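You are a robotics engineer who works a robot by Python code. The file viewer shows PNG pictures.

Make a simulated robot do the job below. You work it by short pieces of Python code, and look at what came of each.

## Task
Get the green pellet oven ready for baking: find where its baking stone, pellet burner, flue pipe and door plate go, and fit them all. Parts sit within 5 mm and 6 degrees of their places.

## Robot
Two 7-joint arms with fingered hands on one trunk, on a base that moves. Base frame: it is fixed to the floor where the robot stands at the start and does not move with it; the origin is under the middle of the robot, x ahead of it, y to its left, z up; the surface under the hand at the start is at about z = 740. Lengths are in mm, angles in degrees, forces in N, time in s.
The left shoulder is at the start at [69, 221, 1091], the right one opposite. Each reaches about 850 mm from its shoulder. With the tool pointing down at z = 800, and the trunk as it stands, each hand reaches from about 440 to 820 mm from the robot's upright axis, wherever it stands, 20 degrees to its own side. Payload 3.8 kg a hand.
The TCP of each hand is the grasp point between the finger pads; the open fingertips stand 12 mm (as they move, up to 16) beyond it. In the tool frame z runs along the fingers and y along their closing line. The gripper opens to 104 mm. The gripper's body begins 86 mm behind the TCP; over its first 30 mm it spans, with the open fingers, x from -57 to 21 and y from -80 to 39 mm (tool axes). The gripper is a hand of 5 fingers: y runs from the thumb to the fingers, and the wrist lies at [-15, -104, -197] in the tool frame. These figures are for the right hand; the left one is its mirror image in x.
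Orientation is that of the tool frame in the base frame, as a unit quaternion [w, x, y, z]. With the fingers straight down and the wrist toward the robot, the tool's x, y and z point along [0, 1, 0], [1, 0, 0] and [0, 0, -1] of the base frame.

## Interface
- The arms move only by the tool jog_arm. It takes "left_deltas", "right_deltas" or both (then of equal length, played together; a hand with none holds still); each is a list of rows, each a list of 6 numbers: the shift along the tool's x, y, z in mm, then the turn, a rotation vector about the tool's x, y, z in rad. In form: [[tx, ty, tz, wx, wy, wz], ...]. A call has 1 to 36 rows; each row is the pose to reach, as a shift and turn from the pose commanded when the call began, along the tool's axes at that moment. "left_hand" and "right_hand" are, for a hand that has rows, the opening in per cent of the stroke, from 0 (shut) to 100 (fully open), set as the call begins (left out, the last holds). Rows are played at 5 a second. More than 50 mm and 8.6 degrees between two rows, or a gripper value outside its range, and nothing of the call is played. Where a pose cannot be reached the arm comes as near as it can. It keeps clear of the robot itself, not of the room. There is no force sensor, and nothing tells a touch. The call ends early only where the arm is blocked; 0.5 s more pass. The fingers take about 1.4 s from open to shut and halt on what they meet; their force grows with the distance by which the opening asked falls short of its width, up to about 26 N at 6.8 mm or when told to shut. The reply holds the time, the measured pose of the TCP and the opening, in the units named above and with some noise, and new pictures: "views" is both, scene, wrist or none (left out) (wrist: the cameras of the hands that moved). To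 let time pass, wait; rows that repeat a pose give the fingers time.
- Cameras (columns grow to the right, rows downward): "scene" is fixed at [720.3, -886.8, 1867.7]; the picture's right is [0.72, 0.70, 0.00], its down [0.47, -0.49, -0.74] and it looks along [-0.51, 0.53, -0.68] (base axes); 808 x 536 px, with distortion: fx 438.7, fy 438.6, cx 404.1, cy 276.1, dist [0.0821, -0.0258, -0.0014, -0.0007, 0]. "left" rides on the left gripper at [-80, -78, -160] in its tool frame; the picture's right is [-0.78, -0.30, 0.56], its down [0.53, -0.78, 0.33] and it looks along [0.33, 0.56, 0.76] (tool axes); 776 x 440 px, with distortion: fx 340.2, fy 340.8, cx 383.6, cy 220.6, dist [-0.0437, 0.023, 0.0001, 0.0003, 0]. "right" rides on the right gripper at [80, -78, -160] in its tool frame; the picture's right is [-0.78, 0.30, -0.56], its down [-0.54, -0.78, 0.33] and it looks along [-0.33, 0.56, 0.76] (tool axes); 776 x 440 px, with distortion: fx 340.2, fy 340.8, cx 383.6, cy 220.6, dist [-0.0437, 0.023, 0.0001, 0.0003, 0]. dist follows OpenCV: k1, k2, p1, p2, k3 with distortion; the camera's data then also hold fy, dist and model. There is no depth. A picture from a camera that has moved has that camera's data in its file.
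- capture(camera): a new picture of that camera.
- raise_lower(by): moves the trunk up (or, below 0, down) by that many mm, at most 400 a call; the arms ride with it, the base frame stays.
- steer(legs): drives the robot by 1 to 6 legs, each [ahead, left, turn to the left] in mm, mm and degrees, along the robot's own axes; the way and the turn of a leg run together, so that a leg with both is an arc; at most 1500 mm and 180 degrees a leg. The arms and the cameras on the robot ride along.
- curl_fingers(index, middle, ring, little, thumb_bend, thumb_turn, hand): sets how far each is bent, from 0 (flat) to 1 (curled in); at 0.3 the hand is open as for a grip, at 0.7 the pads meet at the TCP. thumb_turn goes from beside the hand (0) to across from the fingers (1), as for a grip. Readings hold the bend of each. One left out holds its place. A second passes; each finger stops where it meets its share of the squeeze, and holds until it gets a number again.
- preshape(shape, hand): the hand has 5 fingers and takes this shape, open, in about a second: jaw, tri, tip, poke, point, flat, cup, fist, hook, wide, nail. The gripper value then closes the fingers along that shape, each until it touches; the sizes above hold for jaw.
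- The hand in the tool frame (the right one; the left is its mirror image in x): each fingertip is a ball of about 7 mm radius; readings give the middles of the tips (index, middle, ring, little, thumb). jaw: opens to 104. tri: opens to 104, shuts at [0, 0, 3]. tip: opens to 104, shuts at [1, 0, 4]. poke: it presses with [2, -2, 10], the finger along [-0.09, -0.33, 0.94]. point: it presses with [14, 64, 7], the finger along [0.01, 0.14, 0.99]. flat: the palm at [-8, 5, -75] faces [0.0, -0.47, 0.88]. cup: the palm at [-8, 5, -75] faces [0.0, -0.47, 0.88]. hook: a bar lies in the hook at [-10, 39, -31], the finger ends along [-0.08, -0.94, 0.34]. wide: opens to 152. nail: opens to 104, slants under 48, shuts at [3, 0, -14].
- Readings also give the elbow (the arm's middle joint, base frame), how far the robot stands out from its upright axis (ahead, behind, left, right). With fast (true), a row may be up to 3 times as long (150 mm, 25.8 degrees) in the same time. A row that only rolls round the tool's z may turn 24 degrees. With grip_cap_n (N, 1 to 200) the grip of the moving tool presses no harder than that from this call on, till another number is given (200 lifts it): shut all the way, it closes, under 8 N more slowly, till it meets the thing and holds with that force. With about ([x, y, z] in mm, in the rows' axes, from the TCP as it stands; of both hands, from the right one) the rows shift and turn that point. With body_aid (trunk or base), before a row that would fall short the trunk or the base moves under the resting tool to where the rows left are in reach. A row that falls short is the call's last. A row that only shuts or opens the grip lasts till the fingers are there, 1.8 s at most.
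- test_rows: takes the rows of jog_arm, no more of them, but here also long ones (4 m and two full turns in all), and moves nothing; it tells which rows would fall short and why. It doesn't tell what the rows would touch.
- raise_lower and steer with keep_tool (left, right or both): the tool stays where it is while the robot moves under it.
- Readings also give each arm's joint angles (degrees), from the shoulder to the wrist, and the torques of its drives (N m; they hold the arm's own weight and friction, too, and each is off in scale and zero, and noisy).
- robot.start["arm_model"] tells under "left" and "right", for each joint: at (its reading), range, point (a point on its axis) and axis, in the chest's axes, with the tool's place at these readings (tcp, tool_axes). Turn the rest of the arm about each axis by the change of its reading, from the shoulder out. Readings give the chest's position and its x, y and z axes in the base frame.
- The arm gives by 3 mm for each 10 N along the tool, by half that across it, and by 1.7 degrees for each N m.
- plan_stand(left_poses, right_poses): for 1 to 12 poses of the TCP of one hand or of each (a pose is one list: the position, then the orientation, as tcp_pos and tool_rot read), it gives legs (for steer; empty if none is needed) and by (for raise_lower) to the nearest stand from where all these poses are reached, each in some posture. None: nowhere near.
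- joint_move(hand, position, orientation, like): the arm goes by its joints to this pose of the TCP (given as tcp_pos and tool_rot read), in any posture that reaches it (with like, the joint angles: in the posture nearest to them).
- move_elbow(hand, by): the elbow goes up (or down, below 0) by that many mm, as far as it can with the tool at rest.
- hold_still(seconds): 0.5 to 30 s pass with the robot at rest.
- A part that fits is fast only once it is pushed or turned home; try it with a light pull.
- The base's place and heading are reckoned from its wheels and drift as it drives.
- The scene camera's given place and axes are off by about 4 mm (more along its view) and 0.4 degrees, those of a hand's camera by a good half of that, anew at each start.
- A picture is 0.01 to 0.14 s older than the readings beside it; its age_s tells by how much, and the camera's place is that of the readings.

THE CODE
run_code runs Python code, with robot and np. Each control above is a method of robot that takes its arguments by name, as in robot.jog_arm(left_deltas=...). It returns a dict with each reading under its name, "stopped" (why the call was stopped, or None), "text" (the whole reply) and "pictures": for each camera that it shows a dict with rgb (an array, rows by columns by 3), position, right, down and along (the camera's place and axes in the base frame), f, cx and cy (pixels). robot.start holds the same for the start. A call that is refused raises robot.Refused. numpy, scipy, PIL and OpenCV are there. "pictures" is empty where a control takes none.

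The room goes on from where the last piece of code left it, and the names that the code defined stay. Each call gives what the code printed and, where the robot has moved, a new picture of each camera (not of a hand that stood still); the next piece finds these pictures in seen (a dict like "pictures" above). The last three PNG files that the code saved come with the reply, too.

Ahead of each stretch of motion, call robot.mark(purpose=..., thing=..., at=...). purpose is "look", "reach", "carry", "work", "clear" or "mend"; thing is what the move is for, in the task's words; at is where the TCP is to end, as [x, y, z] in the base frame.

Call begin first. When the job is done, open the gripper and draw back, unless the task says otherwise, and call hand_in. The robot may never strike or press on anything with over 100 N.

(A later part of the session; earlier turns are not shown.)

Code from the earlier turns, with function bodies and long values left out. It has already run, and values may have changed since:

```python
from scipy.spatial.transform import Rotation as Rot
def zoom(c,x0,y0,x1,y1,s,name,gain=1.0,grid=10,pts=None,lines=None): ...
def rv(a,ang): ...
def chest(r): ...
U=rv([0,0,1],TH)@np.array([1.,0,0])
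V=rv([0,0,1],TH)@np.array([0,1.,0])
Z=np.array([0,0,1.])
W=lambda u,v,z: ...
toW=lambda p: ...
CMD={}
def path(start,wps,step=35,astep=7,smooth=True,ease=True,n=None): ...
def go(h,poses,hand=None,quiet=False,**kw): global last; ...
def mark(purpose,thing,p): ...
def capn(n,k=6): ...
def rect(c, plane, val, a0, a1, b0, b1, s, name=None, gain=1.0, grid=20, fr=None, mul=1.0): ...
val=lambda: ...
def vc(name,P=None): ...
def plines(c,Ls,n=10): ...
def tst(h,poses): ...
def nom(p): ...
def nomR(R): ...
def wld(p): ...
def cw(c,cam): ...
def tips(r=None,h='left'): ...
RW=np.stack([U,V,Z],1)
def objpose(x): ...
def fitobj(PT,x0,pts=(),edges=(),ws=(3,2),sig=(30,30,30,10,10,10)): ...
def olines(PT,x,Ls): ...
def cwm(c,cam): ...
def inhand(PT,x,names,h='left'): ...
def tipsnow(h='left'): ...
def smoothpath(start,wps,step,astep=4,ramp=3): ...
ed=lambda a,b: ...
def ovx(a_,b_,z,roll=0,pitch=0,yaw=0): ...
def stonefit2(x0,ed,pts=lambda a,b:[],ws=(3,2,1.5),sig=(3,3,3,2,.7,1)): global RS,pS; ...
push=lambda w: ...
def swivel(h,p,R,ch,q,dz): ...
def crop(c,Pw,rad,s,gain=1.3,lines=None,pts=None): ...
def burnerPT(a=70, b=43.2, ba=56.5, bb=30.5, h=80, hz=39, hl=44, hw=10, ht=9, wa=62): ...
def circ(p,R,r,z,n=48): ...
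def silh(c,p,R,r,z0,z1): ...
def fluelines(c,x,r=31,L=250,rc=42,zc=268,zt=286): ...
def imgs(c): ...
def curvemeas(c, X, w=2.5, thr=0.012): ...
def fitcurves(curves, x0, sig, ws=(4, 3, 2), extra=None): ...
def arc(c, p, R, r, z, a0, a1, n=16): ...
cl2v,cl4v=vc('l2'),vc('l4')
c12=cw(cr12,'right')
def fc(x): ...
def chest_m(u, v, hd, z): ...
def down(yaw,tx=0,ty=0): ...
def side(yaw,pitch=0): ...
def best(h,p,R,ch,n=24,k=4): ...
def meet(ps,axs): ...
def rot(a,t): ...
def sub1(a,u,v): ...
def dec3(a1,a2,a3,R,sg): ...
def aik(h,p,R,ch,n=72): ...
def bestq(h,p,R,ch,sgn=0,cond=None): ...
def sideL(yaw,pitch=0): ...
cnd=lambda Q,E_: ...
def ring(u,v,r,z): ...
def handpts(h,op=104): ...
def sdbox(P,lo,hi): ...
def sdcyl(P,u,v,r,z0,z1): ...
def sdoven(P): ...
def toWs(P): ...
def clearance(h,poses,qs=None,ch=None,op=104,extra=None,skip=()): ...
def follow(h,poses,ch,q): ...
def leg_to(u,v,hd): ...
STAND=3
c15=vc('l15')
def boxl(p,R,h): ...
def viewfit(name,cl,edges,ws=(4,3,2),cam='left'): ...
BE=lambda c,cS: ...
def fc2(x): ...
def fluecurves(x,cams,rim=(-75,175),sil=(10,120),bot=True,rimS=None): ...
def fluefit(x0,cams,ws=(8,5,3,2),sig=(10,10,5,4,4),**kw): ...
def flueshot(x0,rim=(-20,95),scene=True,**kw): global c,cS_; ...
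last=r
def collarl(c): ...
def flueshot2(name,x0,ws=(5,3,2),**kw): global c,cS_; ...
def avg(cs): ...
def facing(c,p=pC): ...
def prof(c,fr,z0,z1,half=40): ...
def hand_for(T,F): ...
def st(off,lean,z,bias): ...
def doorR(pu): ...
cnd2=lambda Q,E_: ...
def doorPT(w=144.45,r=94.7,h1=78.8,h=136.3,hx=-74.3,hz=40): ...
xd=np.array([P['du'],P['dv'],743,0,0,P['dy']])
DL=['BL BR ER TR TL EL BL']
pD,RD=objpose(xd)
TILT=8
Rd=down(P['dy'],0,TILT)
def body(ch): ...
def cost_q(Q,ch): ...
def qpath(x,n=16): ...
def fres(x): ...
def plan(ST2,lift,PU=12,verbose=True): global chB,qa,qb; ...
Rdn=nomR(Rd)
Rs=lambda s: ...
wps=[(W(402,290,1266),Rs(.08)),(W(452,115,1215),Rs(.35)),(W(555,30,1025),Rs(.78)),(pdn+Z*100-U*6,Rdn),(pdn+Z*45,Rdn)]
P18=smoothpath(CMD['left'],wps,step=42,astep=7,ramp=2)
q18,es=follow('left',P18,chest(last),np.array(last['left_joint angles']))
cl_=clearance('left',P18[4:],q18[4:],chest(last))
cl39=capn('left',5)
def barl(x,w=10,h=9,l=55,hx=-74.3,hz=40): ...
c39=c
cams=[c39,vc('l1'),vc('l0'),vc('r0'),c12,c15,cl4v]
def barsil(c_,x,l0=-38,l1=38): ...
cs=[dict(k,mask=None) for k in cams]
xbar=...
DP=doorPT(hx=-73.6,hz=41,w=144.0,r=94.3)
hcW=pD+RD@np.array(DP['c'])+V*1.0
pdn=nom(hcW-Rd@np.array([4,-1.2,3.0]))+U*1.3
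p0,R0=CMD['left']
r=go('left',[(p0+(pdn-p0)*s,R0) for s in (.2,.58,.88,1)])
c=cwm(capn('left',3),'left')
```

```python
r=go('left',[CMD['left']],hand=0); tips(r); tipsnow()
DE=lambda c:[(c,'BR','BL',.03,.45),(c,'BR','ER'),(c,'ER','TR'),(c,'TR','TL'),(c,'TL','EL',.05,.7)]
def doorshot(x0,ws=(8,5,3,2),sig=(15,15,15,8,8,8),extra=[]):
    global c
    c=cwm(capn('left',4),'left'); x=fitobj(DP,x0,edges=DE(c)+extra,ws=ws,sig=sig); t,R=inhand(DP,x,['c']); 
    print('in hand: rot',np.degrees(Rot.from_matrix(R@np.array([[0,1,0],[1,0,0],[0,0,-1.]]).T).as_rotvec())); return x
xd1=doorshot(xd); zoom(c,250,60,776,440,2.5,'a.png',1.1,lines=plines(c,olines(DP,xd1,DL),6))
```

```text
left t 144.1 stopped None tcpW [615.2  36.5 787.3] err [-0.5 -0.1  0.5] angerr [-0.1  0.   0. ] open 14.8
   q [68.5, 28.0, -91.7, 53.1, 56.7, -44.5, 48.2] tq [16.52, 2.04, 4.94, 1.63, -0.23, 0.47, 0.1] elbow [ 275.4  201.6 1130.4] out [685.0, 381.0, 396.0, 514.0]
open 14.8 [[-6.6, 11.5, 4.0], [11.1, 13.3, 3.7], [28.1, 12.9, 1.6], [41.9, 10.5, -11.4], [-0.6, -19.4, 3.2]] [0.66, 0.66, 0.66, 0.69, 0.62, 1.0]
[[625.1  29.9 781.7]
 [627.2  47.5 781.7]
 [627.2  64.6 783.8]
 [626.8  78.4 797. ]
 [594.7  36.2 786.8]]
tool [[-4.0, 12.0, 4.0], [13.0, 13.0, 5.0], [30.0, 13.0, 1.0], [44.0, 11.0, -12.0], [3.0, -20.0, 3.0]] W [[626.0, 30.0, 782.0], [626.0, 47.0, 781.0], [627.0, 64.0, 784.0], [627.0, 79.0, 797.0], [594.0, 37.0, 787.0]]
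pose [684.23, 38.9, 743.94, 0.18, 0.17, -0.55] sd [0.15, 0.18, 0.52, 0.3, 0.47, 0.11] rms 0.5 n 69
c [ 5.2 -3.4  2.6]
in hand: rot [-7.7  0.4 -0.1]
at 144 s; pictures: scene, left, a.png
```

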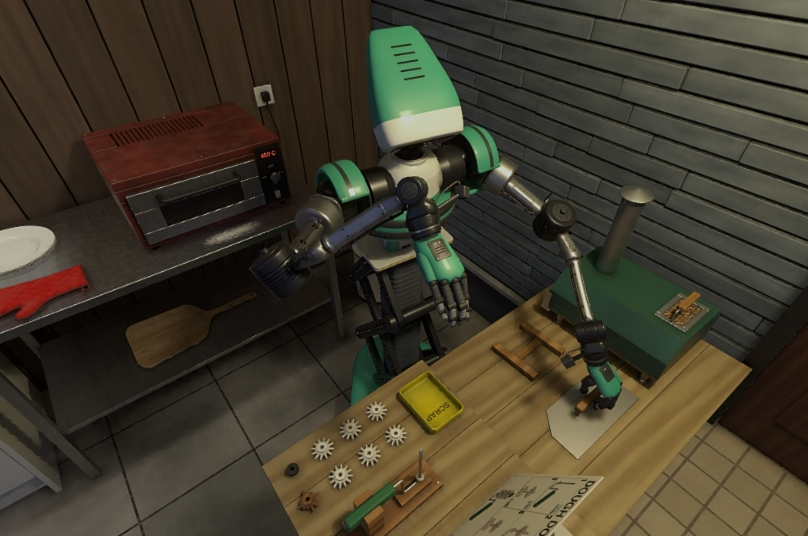

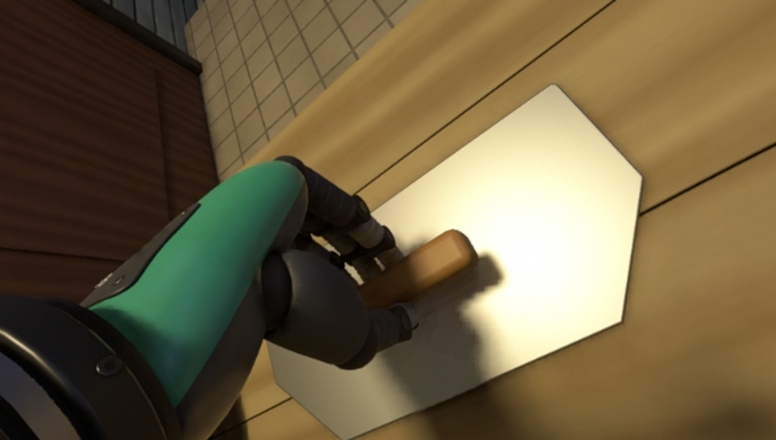

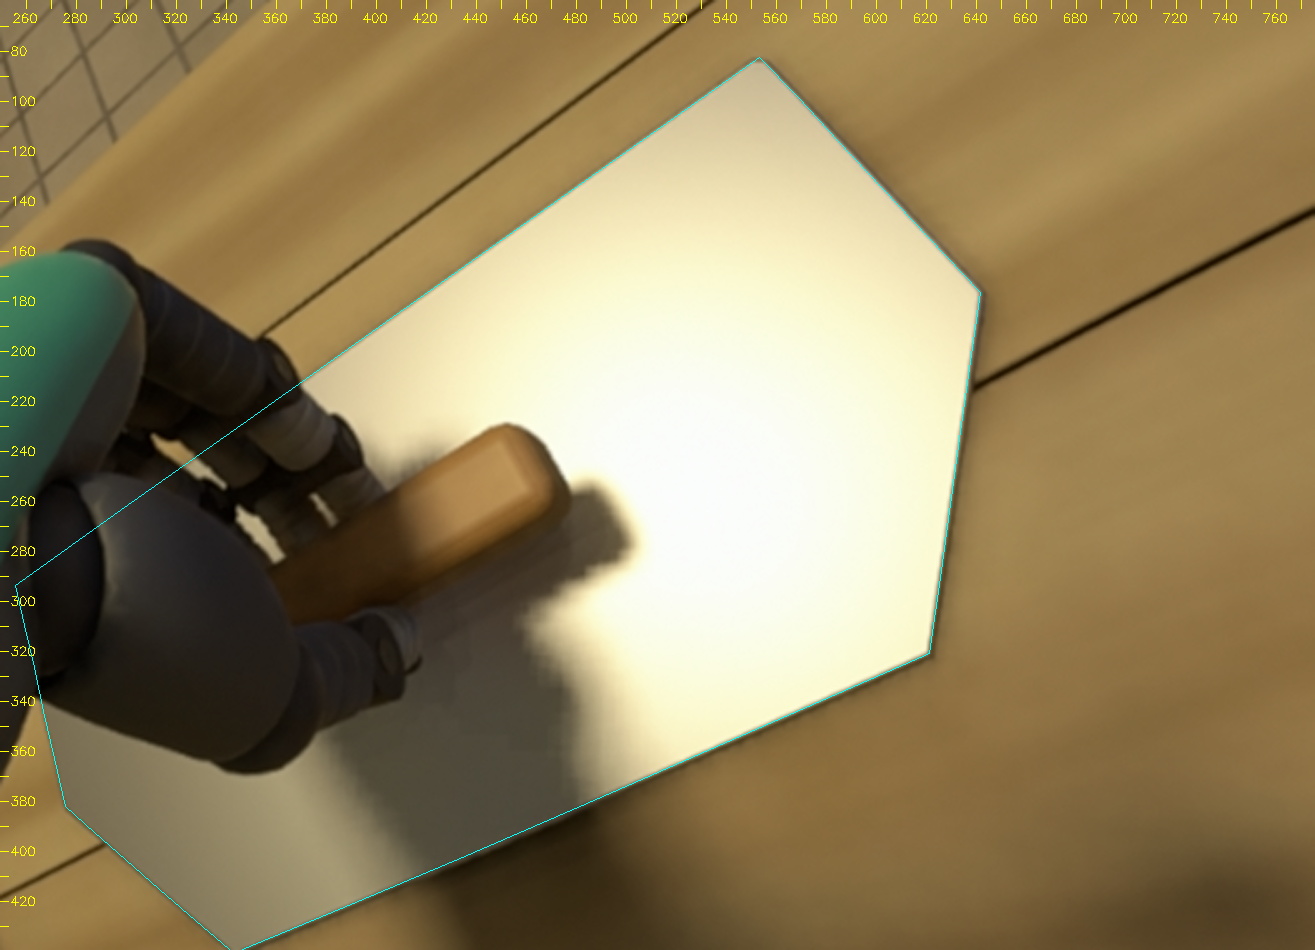

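```python
r=robot.curl_fingers(index=.69,middle=.69,ring=.68,hand='left'); last=r; tips(r); print(r['left_joint torques'])
p0,R0=CMD['left']; mark('carry','door plate',W(265,377,865))
r=go('left',[(p0+Z*z,R0) for z in (4,11,19,25,28)]); tips(r)
xd2=doorshot(xd1+[0,0,27,0,0,0],ws=(14,9,5,3,2)); zoom(c,250,60,776,440,2.5,'a.png',1.1,lines=plines(c,olines(DP,xd2,DL),6))
```

```text
open 17.7 [[-7.5, 14.1, 7.3], [11.3, 13.4, 8.6], [27.9, 12.1, 1.6], [42.7, 9.0, -13.0], [-1.1, -18.3, 2.3]] [0.61, 0.62, 0.66, 0.7, 0.62, 1.0]
[[627.5  28.1 777.9]
 [627.   46.9 776.7]
 [626.9  63.5 783.8]
 [626.   78.3 798.7]
 [596.1  35.1 787.1]]
[14.75, 1.8, 4.58, 1.11, 0.18, 0.14, 0.27]
left t 146.4 stopped None tcpW [615.5  36.4 814.8] err [-0.2 -0.1 -0. ] angerr [0.  0.  0.1] open 17.6
   q [70.6, 31.0, -90.7, 58.8, 56.4, -48.3, 49.3] tq [20.19, 1.38, 7.14, 1.38, -0.37, 0.63, 0.01] elbow [ 278.2  215.2 1144.4] out [682.0, 381.0, 411.0, 514.0]
open 17.6 [[-7.8, 19.2, 7.0], [9.8, 15.0, 9.4], [27.6, 11.0, 0.7], [42.7, 9.0, -13.0], [-4.7, -12.3, 2.4]] [0.56, 0.6, 0.68, 0.71, 0.63, 0.99]
[[632.6  28.6 805.2]
 [628.3  46.2 803.4]
 [625.8  64.  812.6]
 [625.8  79.1 826.4]
 [602.1  32.  814.1]]
pose [683.39, 48.26, 776.5, 4.71, -1.1, 5.77] sd [0.36, 0.54, 0.93, 0.62, 1.24, 0.27] rms 0.94 n 33
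c [ 2.4 -6.  -0.8]
in hand: rot [-8.8  4.5 -6.7]
at 146 s; pictures: scene, left, a.png
```

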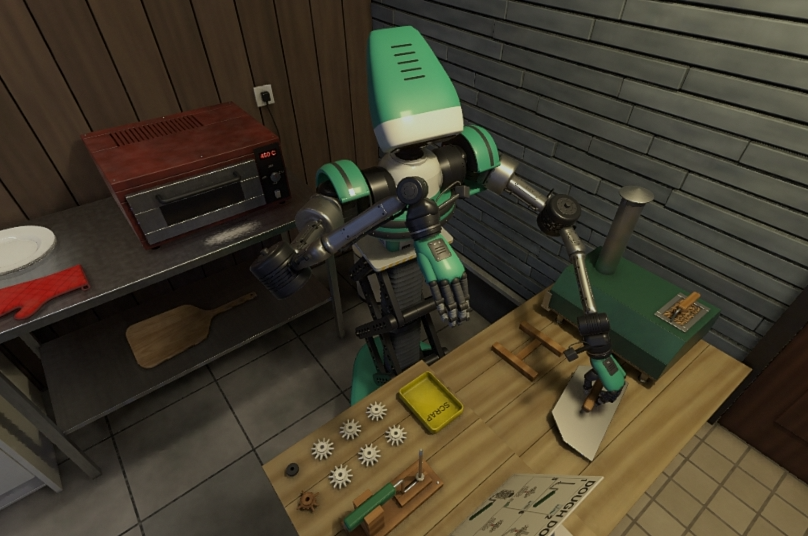

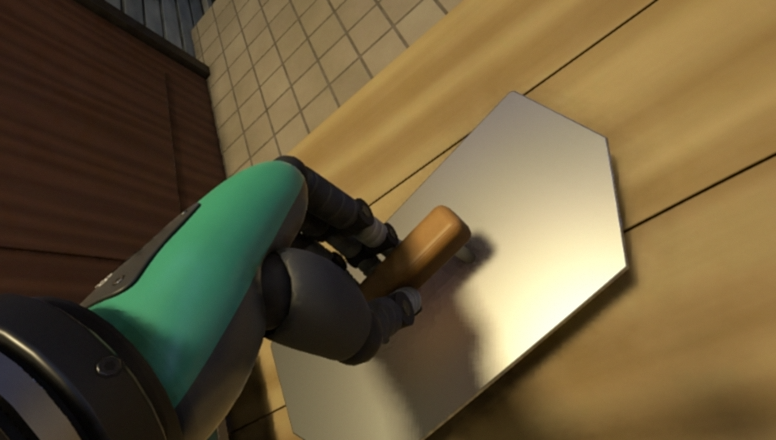

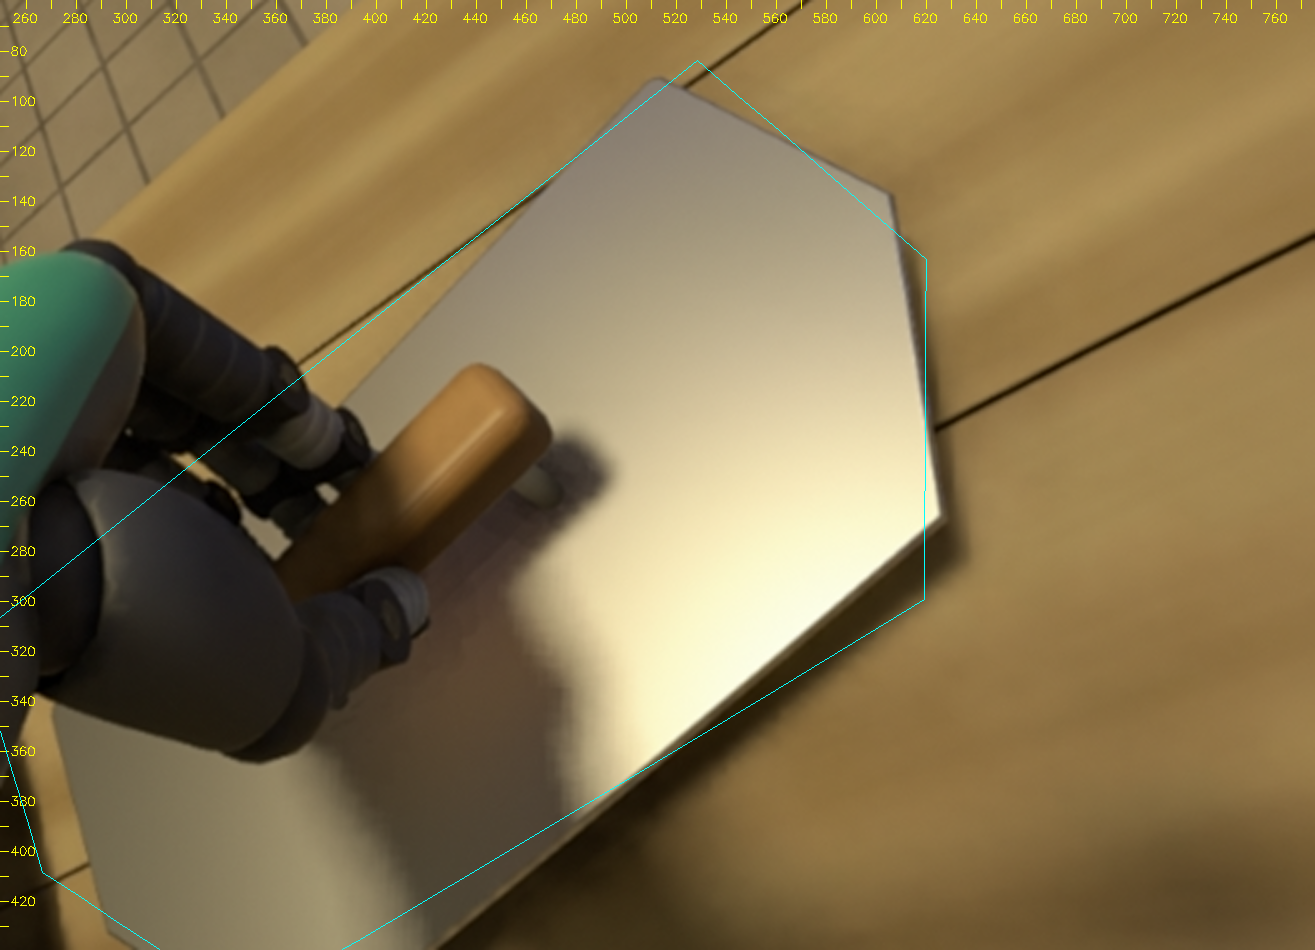

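```python
cS40=cw(capn('scene',6),'scene'); cR40=cwm(capn('right',4),'right'); c=cwm(capn('left',4),'left')
xd2=fitobj(DP,xd1+[0,0,27,0,10,15],pts=[(c,'BR',512,89),(c,'ER',606.5,137),(c,'TR',626.5,267),(c,'EL',292,431)],edges=DE(c)[:4]+[(cS40,'BR','ER'),(cS40,'ER','TR'),(cS40,'TR','TL',.05,.7),(cS40,'BR','BL',.05,.4)],ws=(3,2),sig=(30,30,30,20,20,20)); t,R=inhand(DP,xd2,['c'])
print('in hand: rot',np.degrees(Rot.from_matrix(R@np.array([[0,1,0],[1,0,0],[0,0,-1.]]).T).as_rotvec()))
p,R=objpose(xd2); print({k:np.round(toW(p+R@np.array(DP[k]))).tolist() for k in DP}); tipsnow()
zoom(c,250,60,776,440,2.5,'a.png',1.1,lines=plines(c,olines(DP,xd2,DL)+barl(xd2,hx=-73.6,hz=41,h=10.5),6)); zoom(cS40,530,330,660,480,7,'b.png',1.4,lines=plines(cS40,olines(DP,xd2,DL),3)); zoom(cR40,0,20,200,220,5,'c.png',1.6)
```

```text
pose [677.82, 53.46, 755.86, 1.94, 10.72, 13.69] sd [0.2, 0.13, 0.43, 0.2, 0.3, 0.12] rms 0.47 n 118
c [1.8 0.4 4.5]
in hand: rot [  3.   -0.2 -14. ]
{'BR': [711.0, -87.0, 751.0], 'ER': [636.0, -105.0, 766.0], 'TR': [569.0, -70.0, 778.0], 'hR': [628.0, -17.0, 808.0], 'BL': [645.0, 194.0, 761.0], 'EL': [569.0, 175.0, 775.0], 'TL': [526.0, 113.0, 784.0], 'hL': [603.0, 90.0, 812.0], 'c': [615.0, 37.0, 810.0], 'B': [678.0, 53.0, 756.0], 'T': [548.0, 22.0, 781.0]}
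tool [[-6.0, 17.0, 6.0], [11.0, 13.0, 9.0], [28.0, 9.0, -1.0], [43.0, 8.0, -14.0], [-3.0, -14.0, 1.0]] W [[632.0, 29.0, 806.0], [627.0, 46.0, 804.0], [625.0, 63.0, 814.0], [625.0, 78.0, 827.0], [601.0, 32.0, 815.0]]
at 146 s; pictures: scene, a.png, b.png, c.png
```

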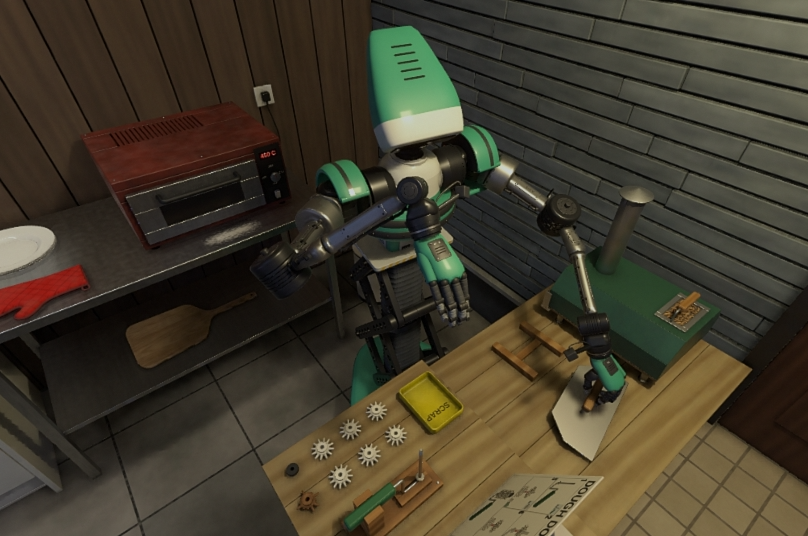

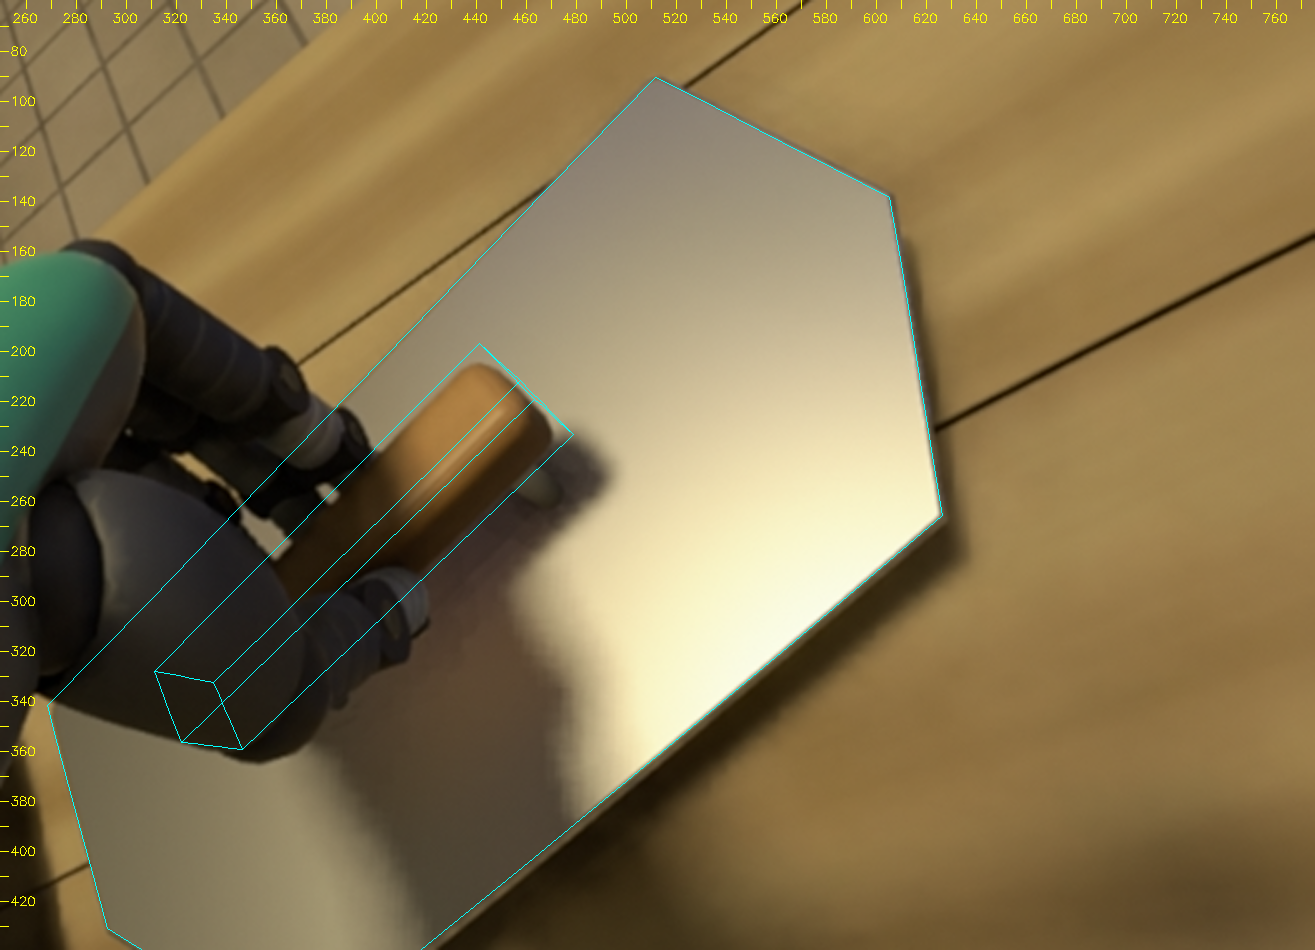

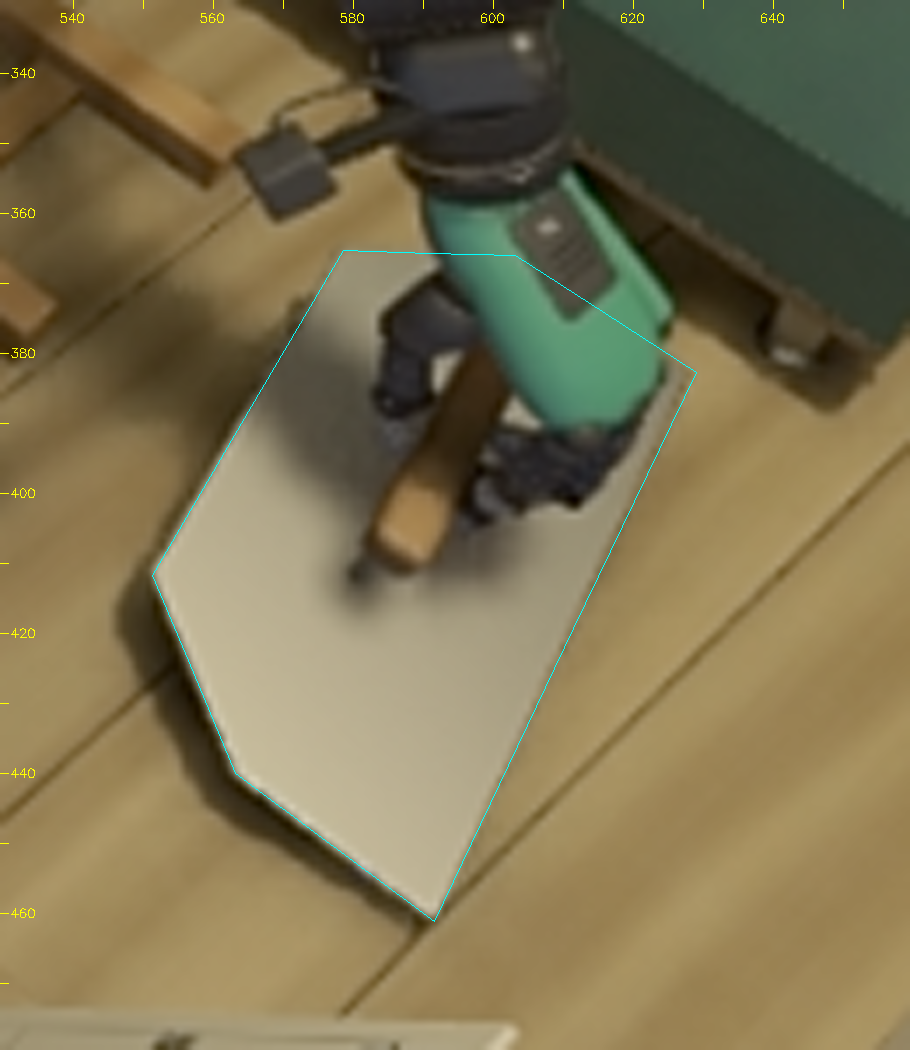

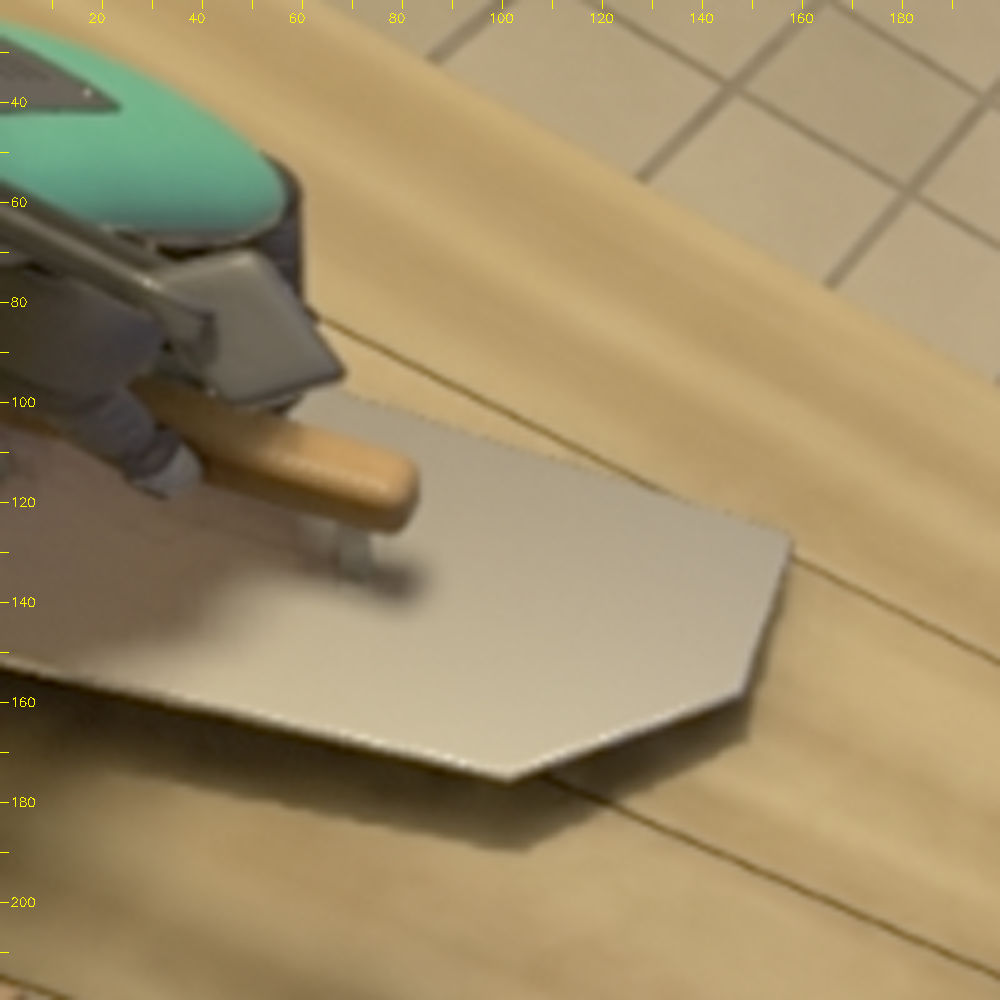

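```python
p0,R0=CMD['left']; mark('mend','door plate',pdn)
r=go('left',[(p0-Z*z,R0) for z in (5,13,21,26,27)])
xd3=fitobj(DP,np.r_[toW(objpose(xd2)[0])[:2]+[6,1.5],743.5,0,0,13],edges=DE(cwm(capn('left',4),'left'))[:4],ws=(16,10,6,3,2),sig=(20,20,3,3,3,10))
t,R=inhand(DP,xd3,['c']); tips(r); c=cwm(capn('left',3),'left'); zoom(c,250,40,776,440,2.5,'a.png',1.1,lines=plines(c,olines(DP,xd3,DL),6))
```

```text
left t 147.6 stopped None tcpW [614.8  36.7 790.4] err [-0.8  0.2  2.6] angerr [ 0.1 -0.6  0.1] open 18.5
   q [68.1, 28.3, -90.6, 53.7, 55.4, -44.9, 48.6] tq [16.77, 2.21, 4.96, 1.3, -0.34, 0.51, 0.1] elbow [ 275.   200.9 1130.5] out [682.0, 381.0, 397.0, 514.0]
pose [683.41, 55.18, 743.32, -0.42, 0.4, 14.47] sd [0.28, 0.3, 0.79, 0.4, 0.96, 0.16] rms 0.41 n 56
c [ 2.5 -2.1  5.5]
open 18.5 [[-8.4, 16.9, 7.2], [9.9, 13.6, 8.7], [26.7, 7.2, -0.4], [42.7, 9.0, -13.0], [-5.6, -16.5, 2.2]] [0.58, 0.62, 0.7, 0.71, 0.63, 0.99]
[[629.8  28.3 781.1]
 [626.5  46.6 780. ]
 [621.5  63.5 789.9]
 [625.1  79.4 802.2]
 [597.3  31.4 790.3]]
at 148 s; pictures: scene, left, a.png
```

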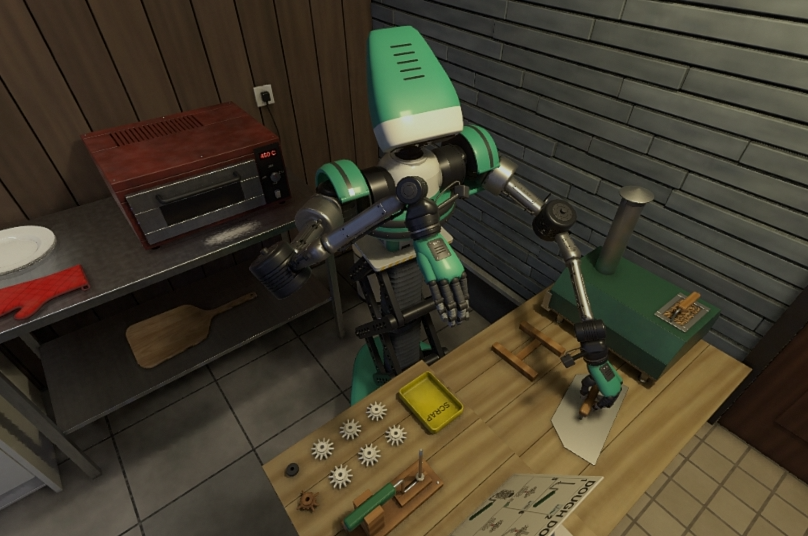

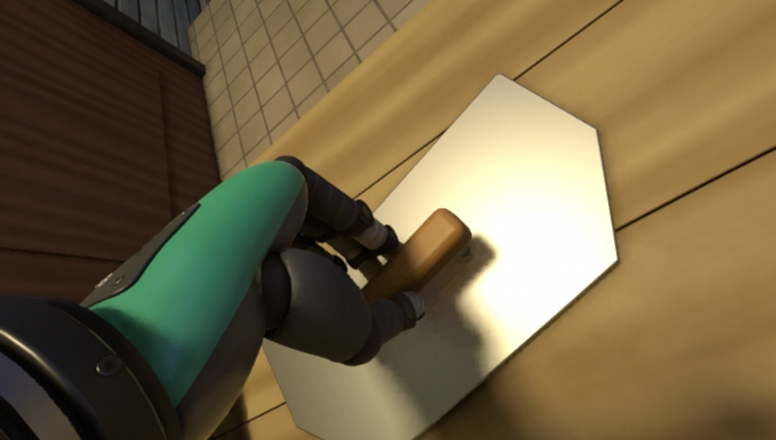

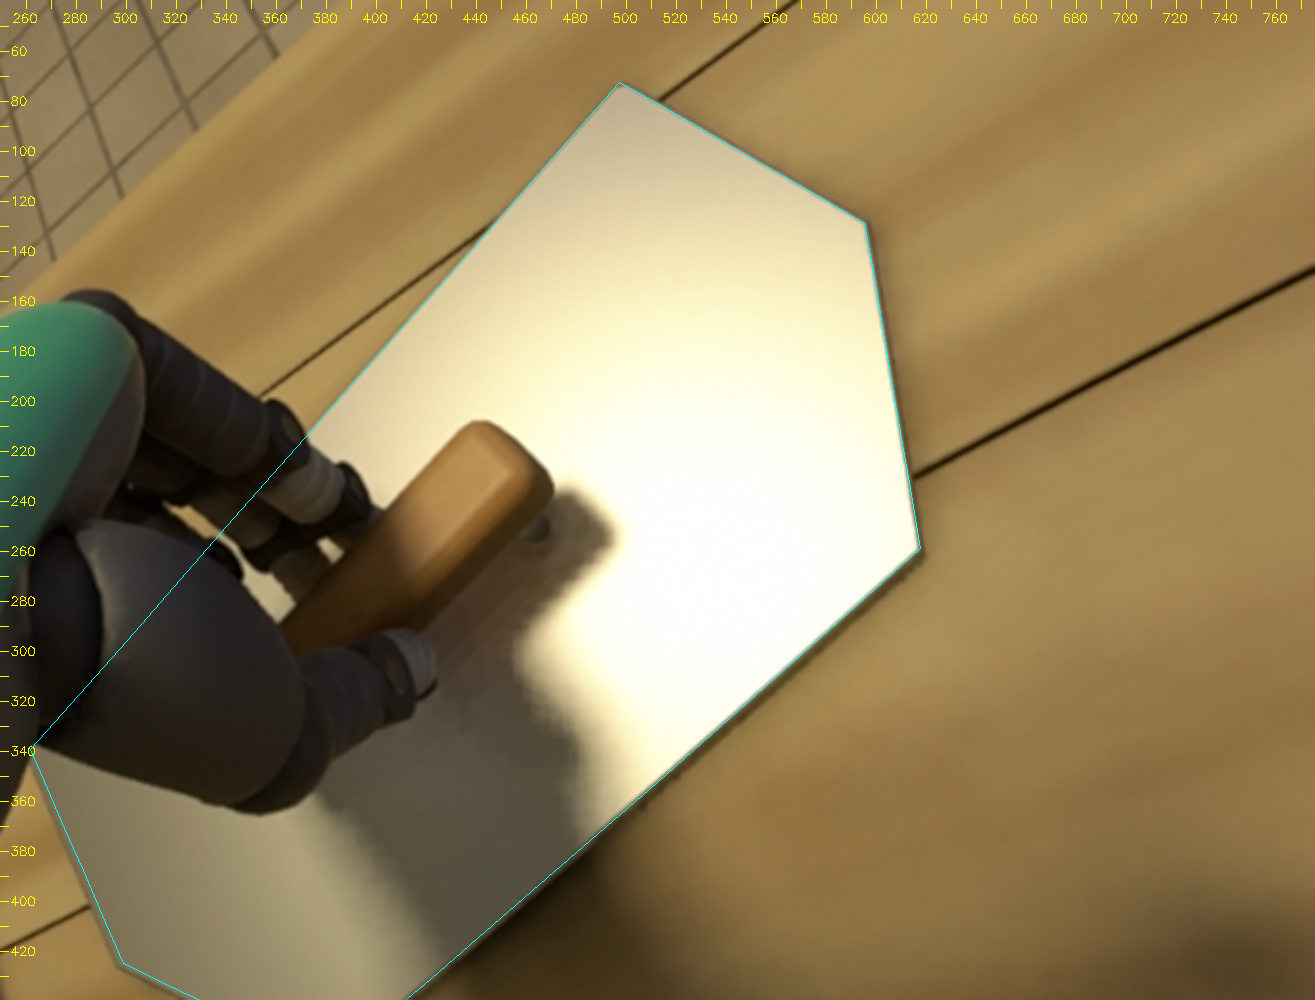

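```python
pD,RD=objpose(np.r_[xd3[:2],743.3,0,0,xd3[5]]); hcW=pD+RD@np.array(DP['c']); Rd=down(xd3[5],0,TILT); Rdn=nomR(Rd)
pdn=nom(hcW-Rd@np.array([4,-.3,3.0]))+U*.6; print(toW(pdn),toW(CMD['left'][0]))
P19=[(CMD['left'][0]+Z*1,CMD['left'][1])]+path(CMD['left'],[(pdn,Rdn)],n=4)
r=go('left',P19,hand=46); tips(r); xd4=doorshot(xd3,ws=(5,3,2),sig=(10,10,2,1,1,8)); zoom(c,250,40,776,440,2.5,'a.png',1.1,lines=plines(c,olines(DP,xd4,DL),6))
```

```text
[615.2  33.  787.2] [615.6  36.5 787.8]
left t 149.1 stopped None tcpW [615.1  32.4 788.3] err [-0.1 -0.5  1.1] angerr [ 0.  -0.   0.1] open 48.5
   q [67.8, 25.2, -89.9, 52.3, 49.0, -52.6, 66.6] tq [17.35, 1.32, 5.0, 1.59, -0.48, 0.23, 0.05] elbow [ 275.7  187.3 1128.4] out [691.0, 381.0, 382.0, 514.0]
open 48.5 [[-4.9, 30.8, 3.6], [11.2, 30.5, 3.5], [26.8, 32.2, -0.3], [43.0, 33.5, -11.9], [-0.4, -33.5, 2.9]] [0.51, 0.51, 0.51, 0.52, 0.54, 1.0]
[[644.6  35.4 780.5]
 [640.2  50.9 780.6]
 [638.5  66.5 784.1]
 [637.2  82.9 795.5]
 [581.9  23.7 790.1]]
pose [683.7, 54.28, 742.58, -0.17, 0.16, 14.07] sd [0.16, 0.14, 0.43, 0.25, 0.37, 0.1] rms 0.32 n 72
c [5.7 0.2 2.8]
in hand: rot [-7.7  0.1  0.5]
at 149 s; pictures: scene, left, a.png
```

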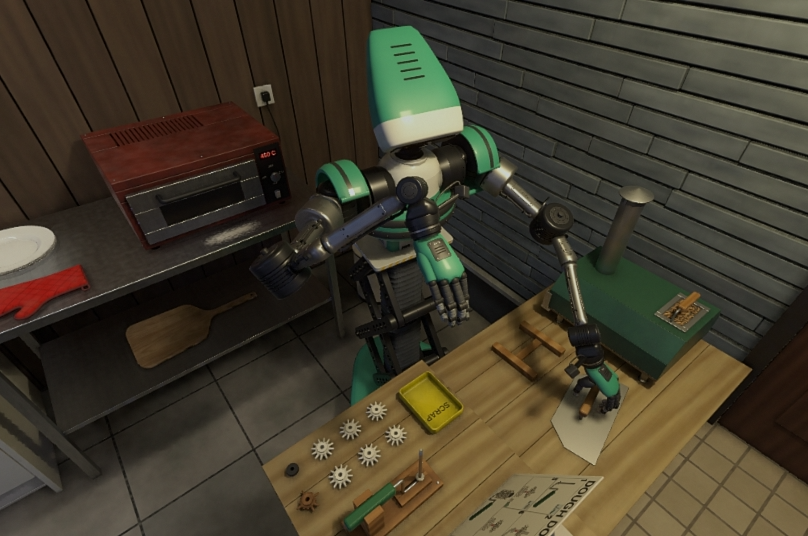

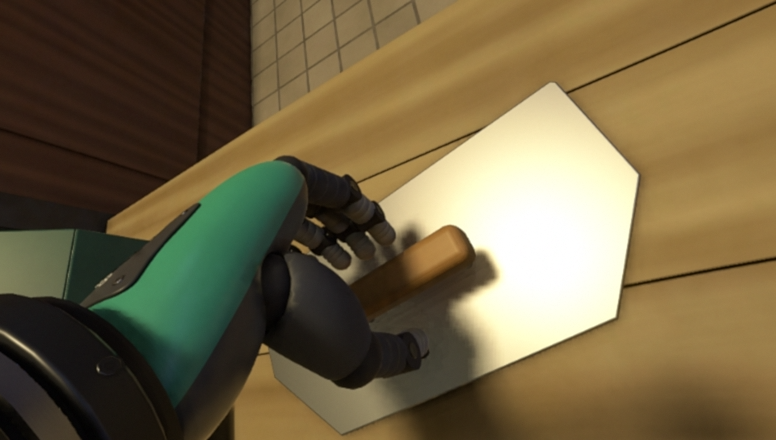

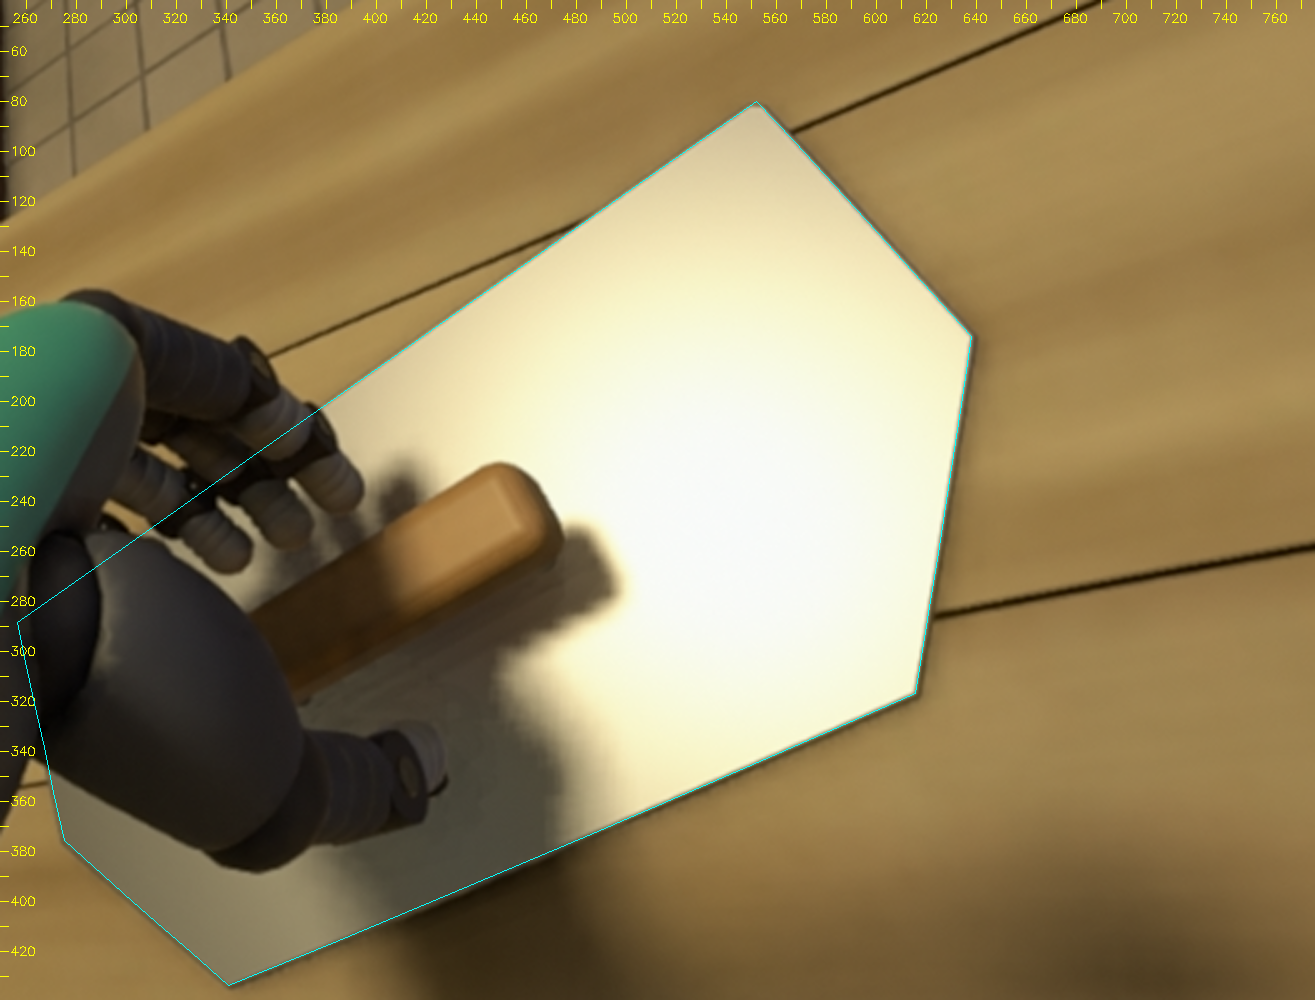

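```python
mark('reach','door plate',pdn); r=go('left',[CMD['left']],hand=11); tips(r)
p0,R0=CMD['left']; mark('carry','door plate',W(265,377,865))
r=go('left',[(p0+Z*z,R0) for z in (4,12,22,30,34)]); tips(r)
xd5=doorshot(xd4+[0,0,32,0,0,0],ws=(20,14,9,5,3,2),sig=(20,20,20,12,12,12)); zoom(c,250,40,776,440,2.5,'a.png',1.1,lines=plines(c,olines(DP,xd5,DL),6))
```

```text
left t 150.6 stopped None tcpW [614.7  32.3 786.8] err [-0.5 -0.7 -0.4] angerr [ 0.  -0.2 -0.2] open 15.8
   q [67.7, 25.2, -89.9, 52.2, 49.0, -52.3, 66.3] tq [17.26, 2.0, 5.21, 1.57, -0.36, 0.28, 0.11] elbow [ 281.1  188.4 1129.2] out [682.0, 381.0, 382.0, 514.0]
open 15.8 [[-4.8, 15.2, 4.4], [10.6, 14.6, 4.0], [27.5, 15.3, -0.3], [42.8, 12.6, -11.6], [0.1, -17.3, 3.8]] [0.64, 0.64, 0.65, 0.68, 0.62, 1.0]
[[629.1  31.3 780.4]
 [624.8  46.1 780.9]
 [621.9  62.8 785. ]
 [617.   77.3 796.6]
 [596.8  28.2 785.4]]
left t 152.1 stopped None tcpW [615.2  32.4 821.3] err [-0.  -0.5  0.1] angerr [ 0.  -0.   0.1] open 15.6
   q [71.6, 28.8, -91.1, 59.0, 50.9, -56.3, 67.6] tq [19.75, 0.97, 6.86, 1.31, -0.62, 0.51, 0.01] elbow [ 279.8  202.5 1146.3] out [681.0, 381.0, 401.0, 514.0]
open 15.6 [[-6.3, 16.1, 4.3], [12.0, 14.9, 5.1], [27.8, 14.1, 0.2], [42.9, 9.7, -12.1], [-1.8, -16.9, 2.0]] [0.63, 0.63, 0.65, 0.7, 0.62, 1.0]
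[[630.8  30.3 814.8]
 [625.   47.7 814.2]
 [620.9  63.  819.2]
 [614.5  76.9 832. ]
 [598.4  26.5 821.7]]
pose [678.18, 57.79, 770.23, -2.62, 5.93, 18.43] sd [0.2, 0.11, 0.37, 0.26, 0.35, 0.14] rms 0.46 n 67
c [ 5.7 -0.9  2.7]
in hand: rot [-2.2 -2.8 -3.7]
at 152 s; pictures: scene, left, a.png
```

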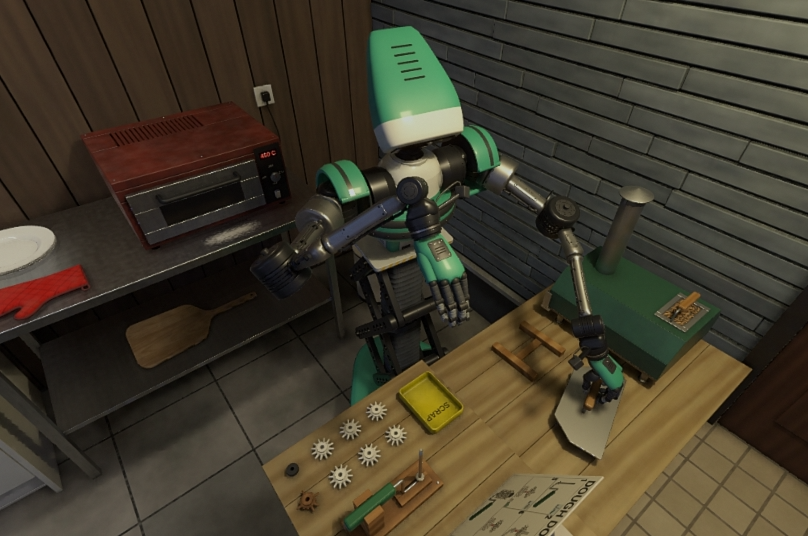

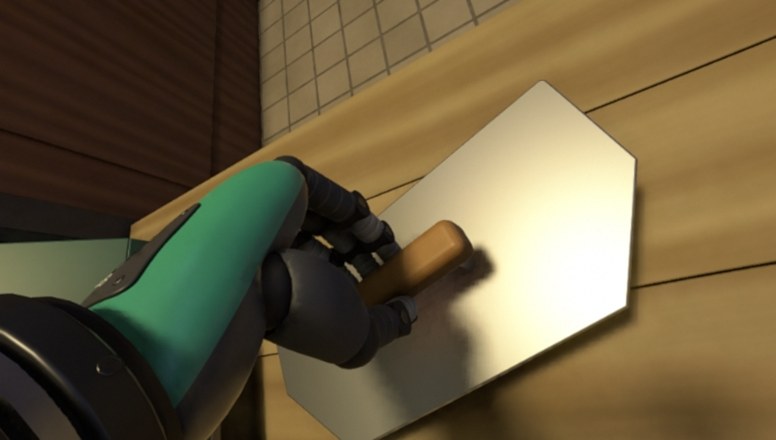

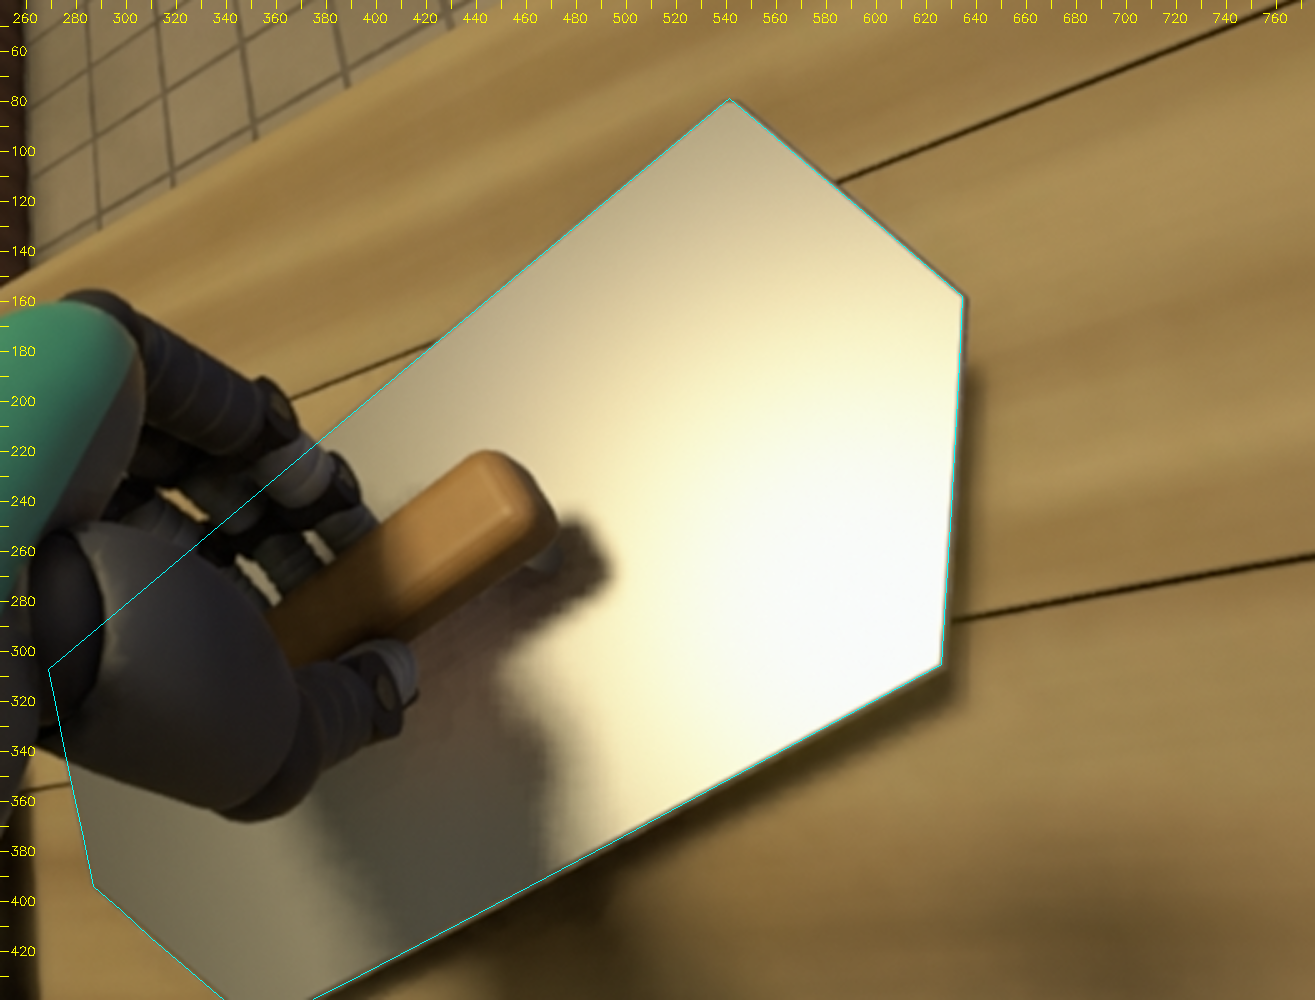

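```python
def dpred(x,old,new):
    # pose of the held door after the hand went from old to new (robot frame poses)
    p,R=objpose(x); D=new[1]@old[1].T; p2=wld(new[0]+D@(nom(p)-old[0])); Rz=rv(Z,val()[f'st{STAND}_h']); R2=Rz@D@Rz.T@R
    return np.r_[toW(p2),Rot.from_matrix(RW.T@R2).as_euler('xyz',degrees=True)]
old=CMD['left']; lift=(nom(W(590,20,910)),nomR(down(-3,0,4)))
P20=smoothpath(CMD['left'],[(old[0]+Z*30-U*4,rv(Z,-3)@old[1]),lift],step=24,astep=4,ramp=2); print(len(P20))
r=go('left',P20); tips(r)
xd6=doorshot(dpred(xd5,old,lift),ws=(20,14,9,5,3,2),sig=(20,20,20,12,12,12)); zoom(c,250,40,776,440,2.5,'a.png',1.1,lines=plines(c,olines(DP,xd6,DL),6))
```

```text
8
left t 154.2 stopped None tcpW [591.4  18.9 909.1] err [ 0.6 -0.9 -0.9] angerr [-0.2 -0.1  0. ] open 15.3
   q [77.8, 41.7, -89.7, 82.2, 52.2, -57.7, 57.0] tq [18.6, 0.97, 8.99, 1.6, -0.59, 0.71, 0.05] elbow [ 269.7  263.7 1182.7] out [662.0, 381.0, 460.0, 514.0]
open 15.3 [[-5.5, 15.4, 3.8], [10.9, 15.9, 5.2], [27.8, 14.7, 1.2], [42.4, 10.8, -11.8], [1.0, -17.2, 3.8]] [0.64, 0.63, 0.64, 0.69, 0.63, 1.0]
[[605.4  12.8 904.3]
 [606.7  29.1 902.8]
 [606.6  46.1 906.8]
 [604.4  60.8 920. ]
 [573.3  20.9 906.5]]
pose [662.75, 20.9, 863.7, -3.89, 1.85, -0.58] sd [0.14, 0.13, 0.37, 0.24, 0.34, 0.12] rms 0.28 n 67
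c [ 6.  -0.9  3.1]
in hand: rot [-2.1 -3.6 -2.3]
at 154 s; pictures: scene, left, a.png
```

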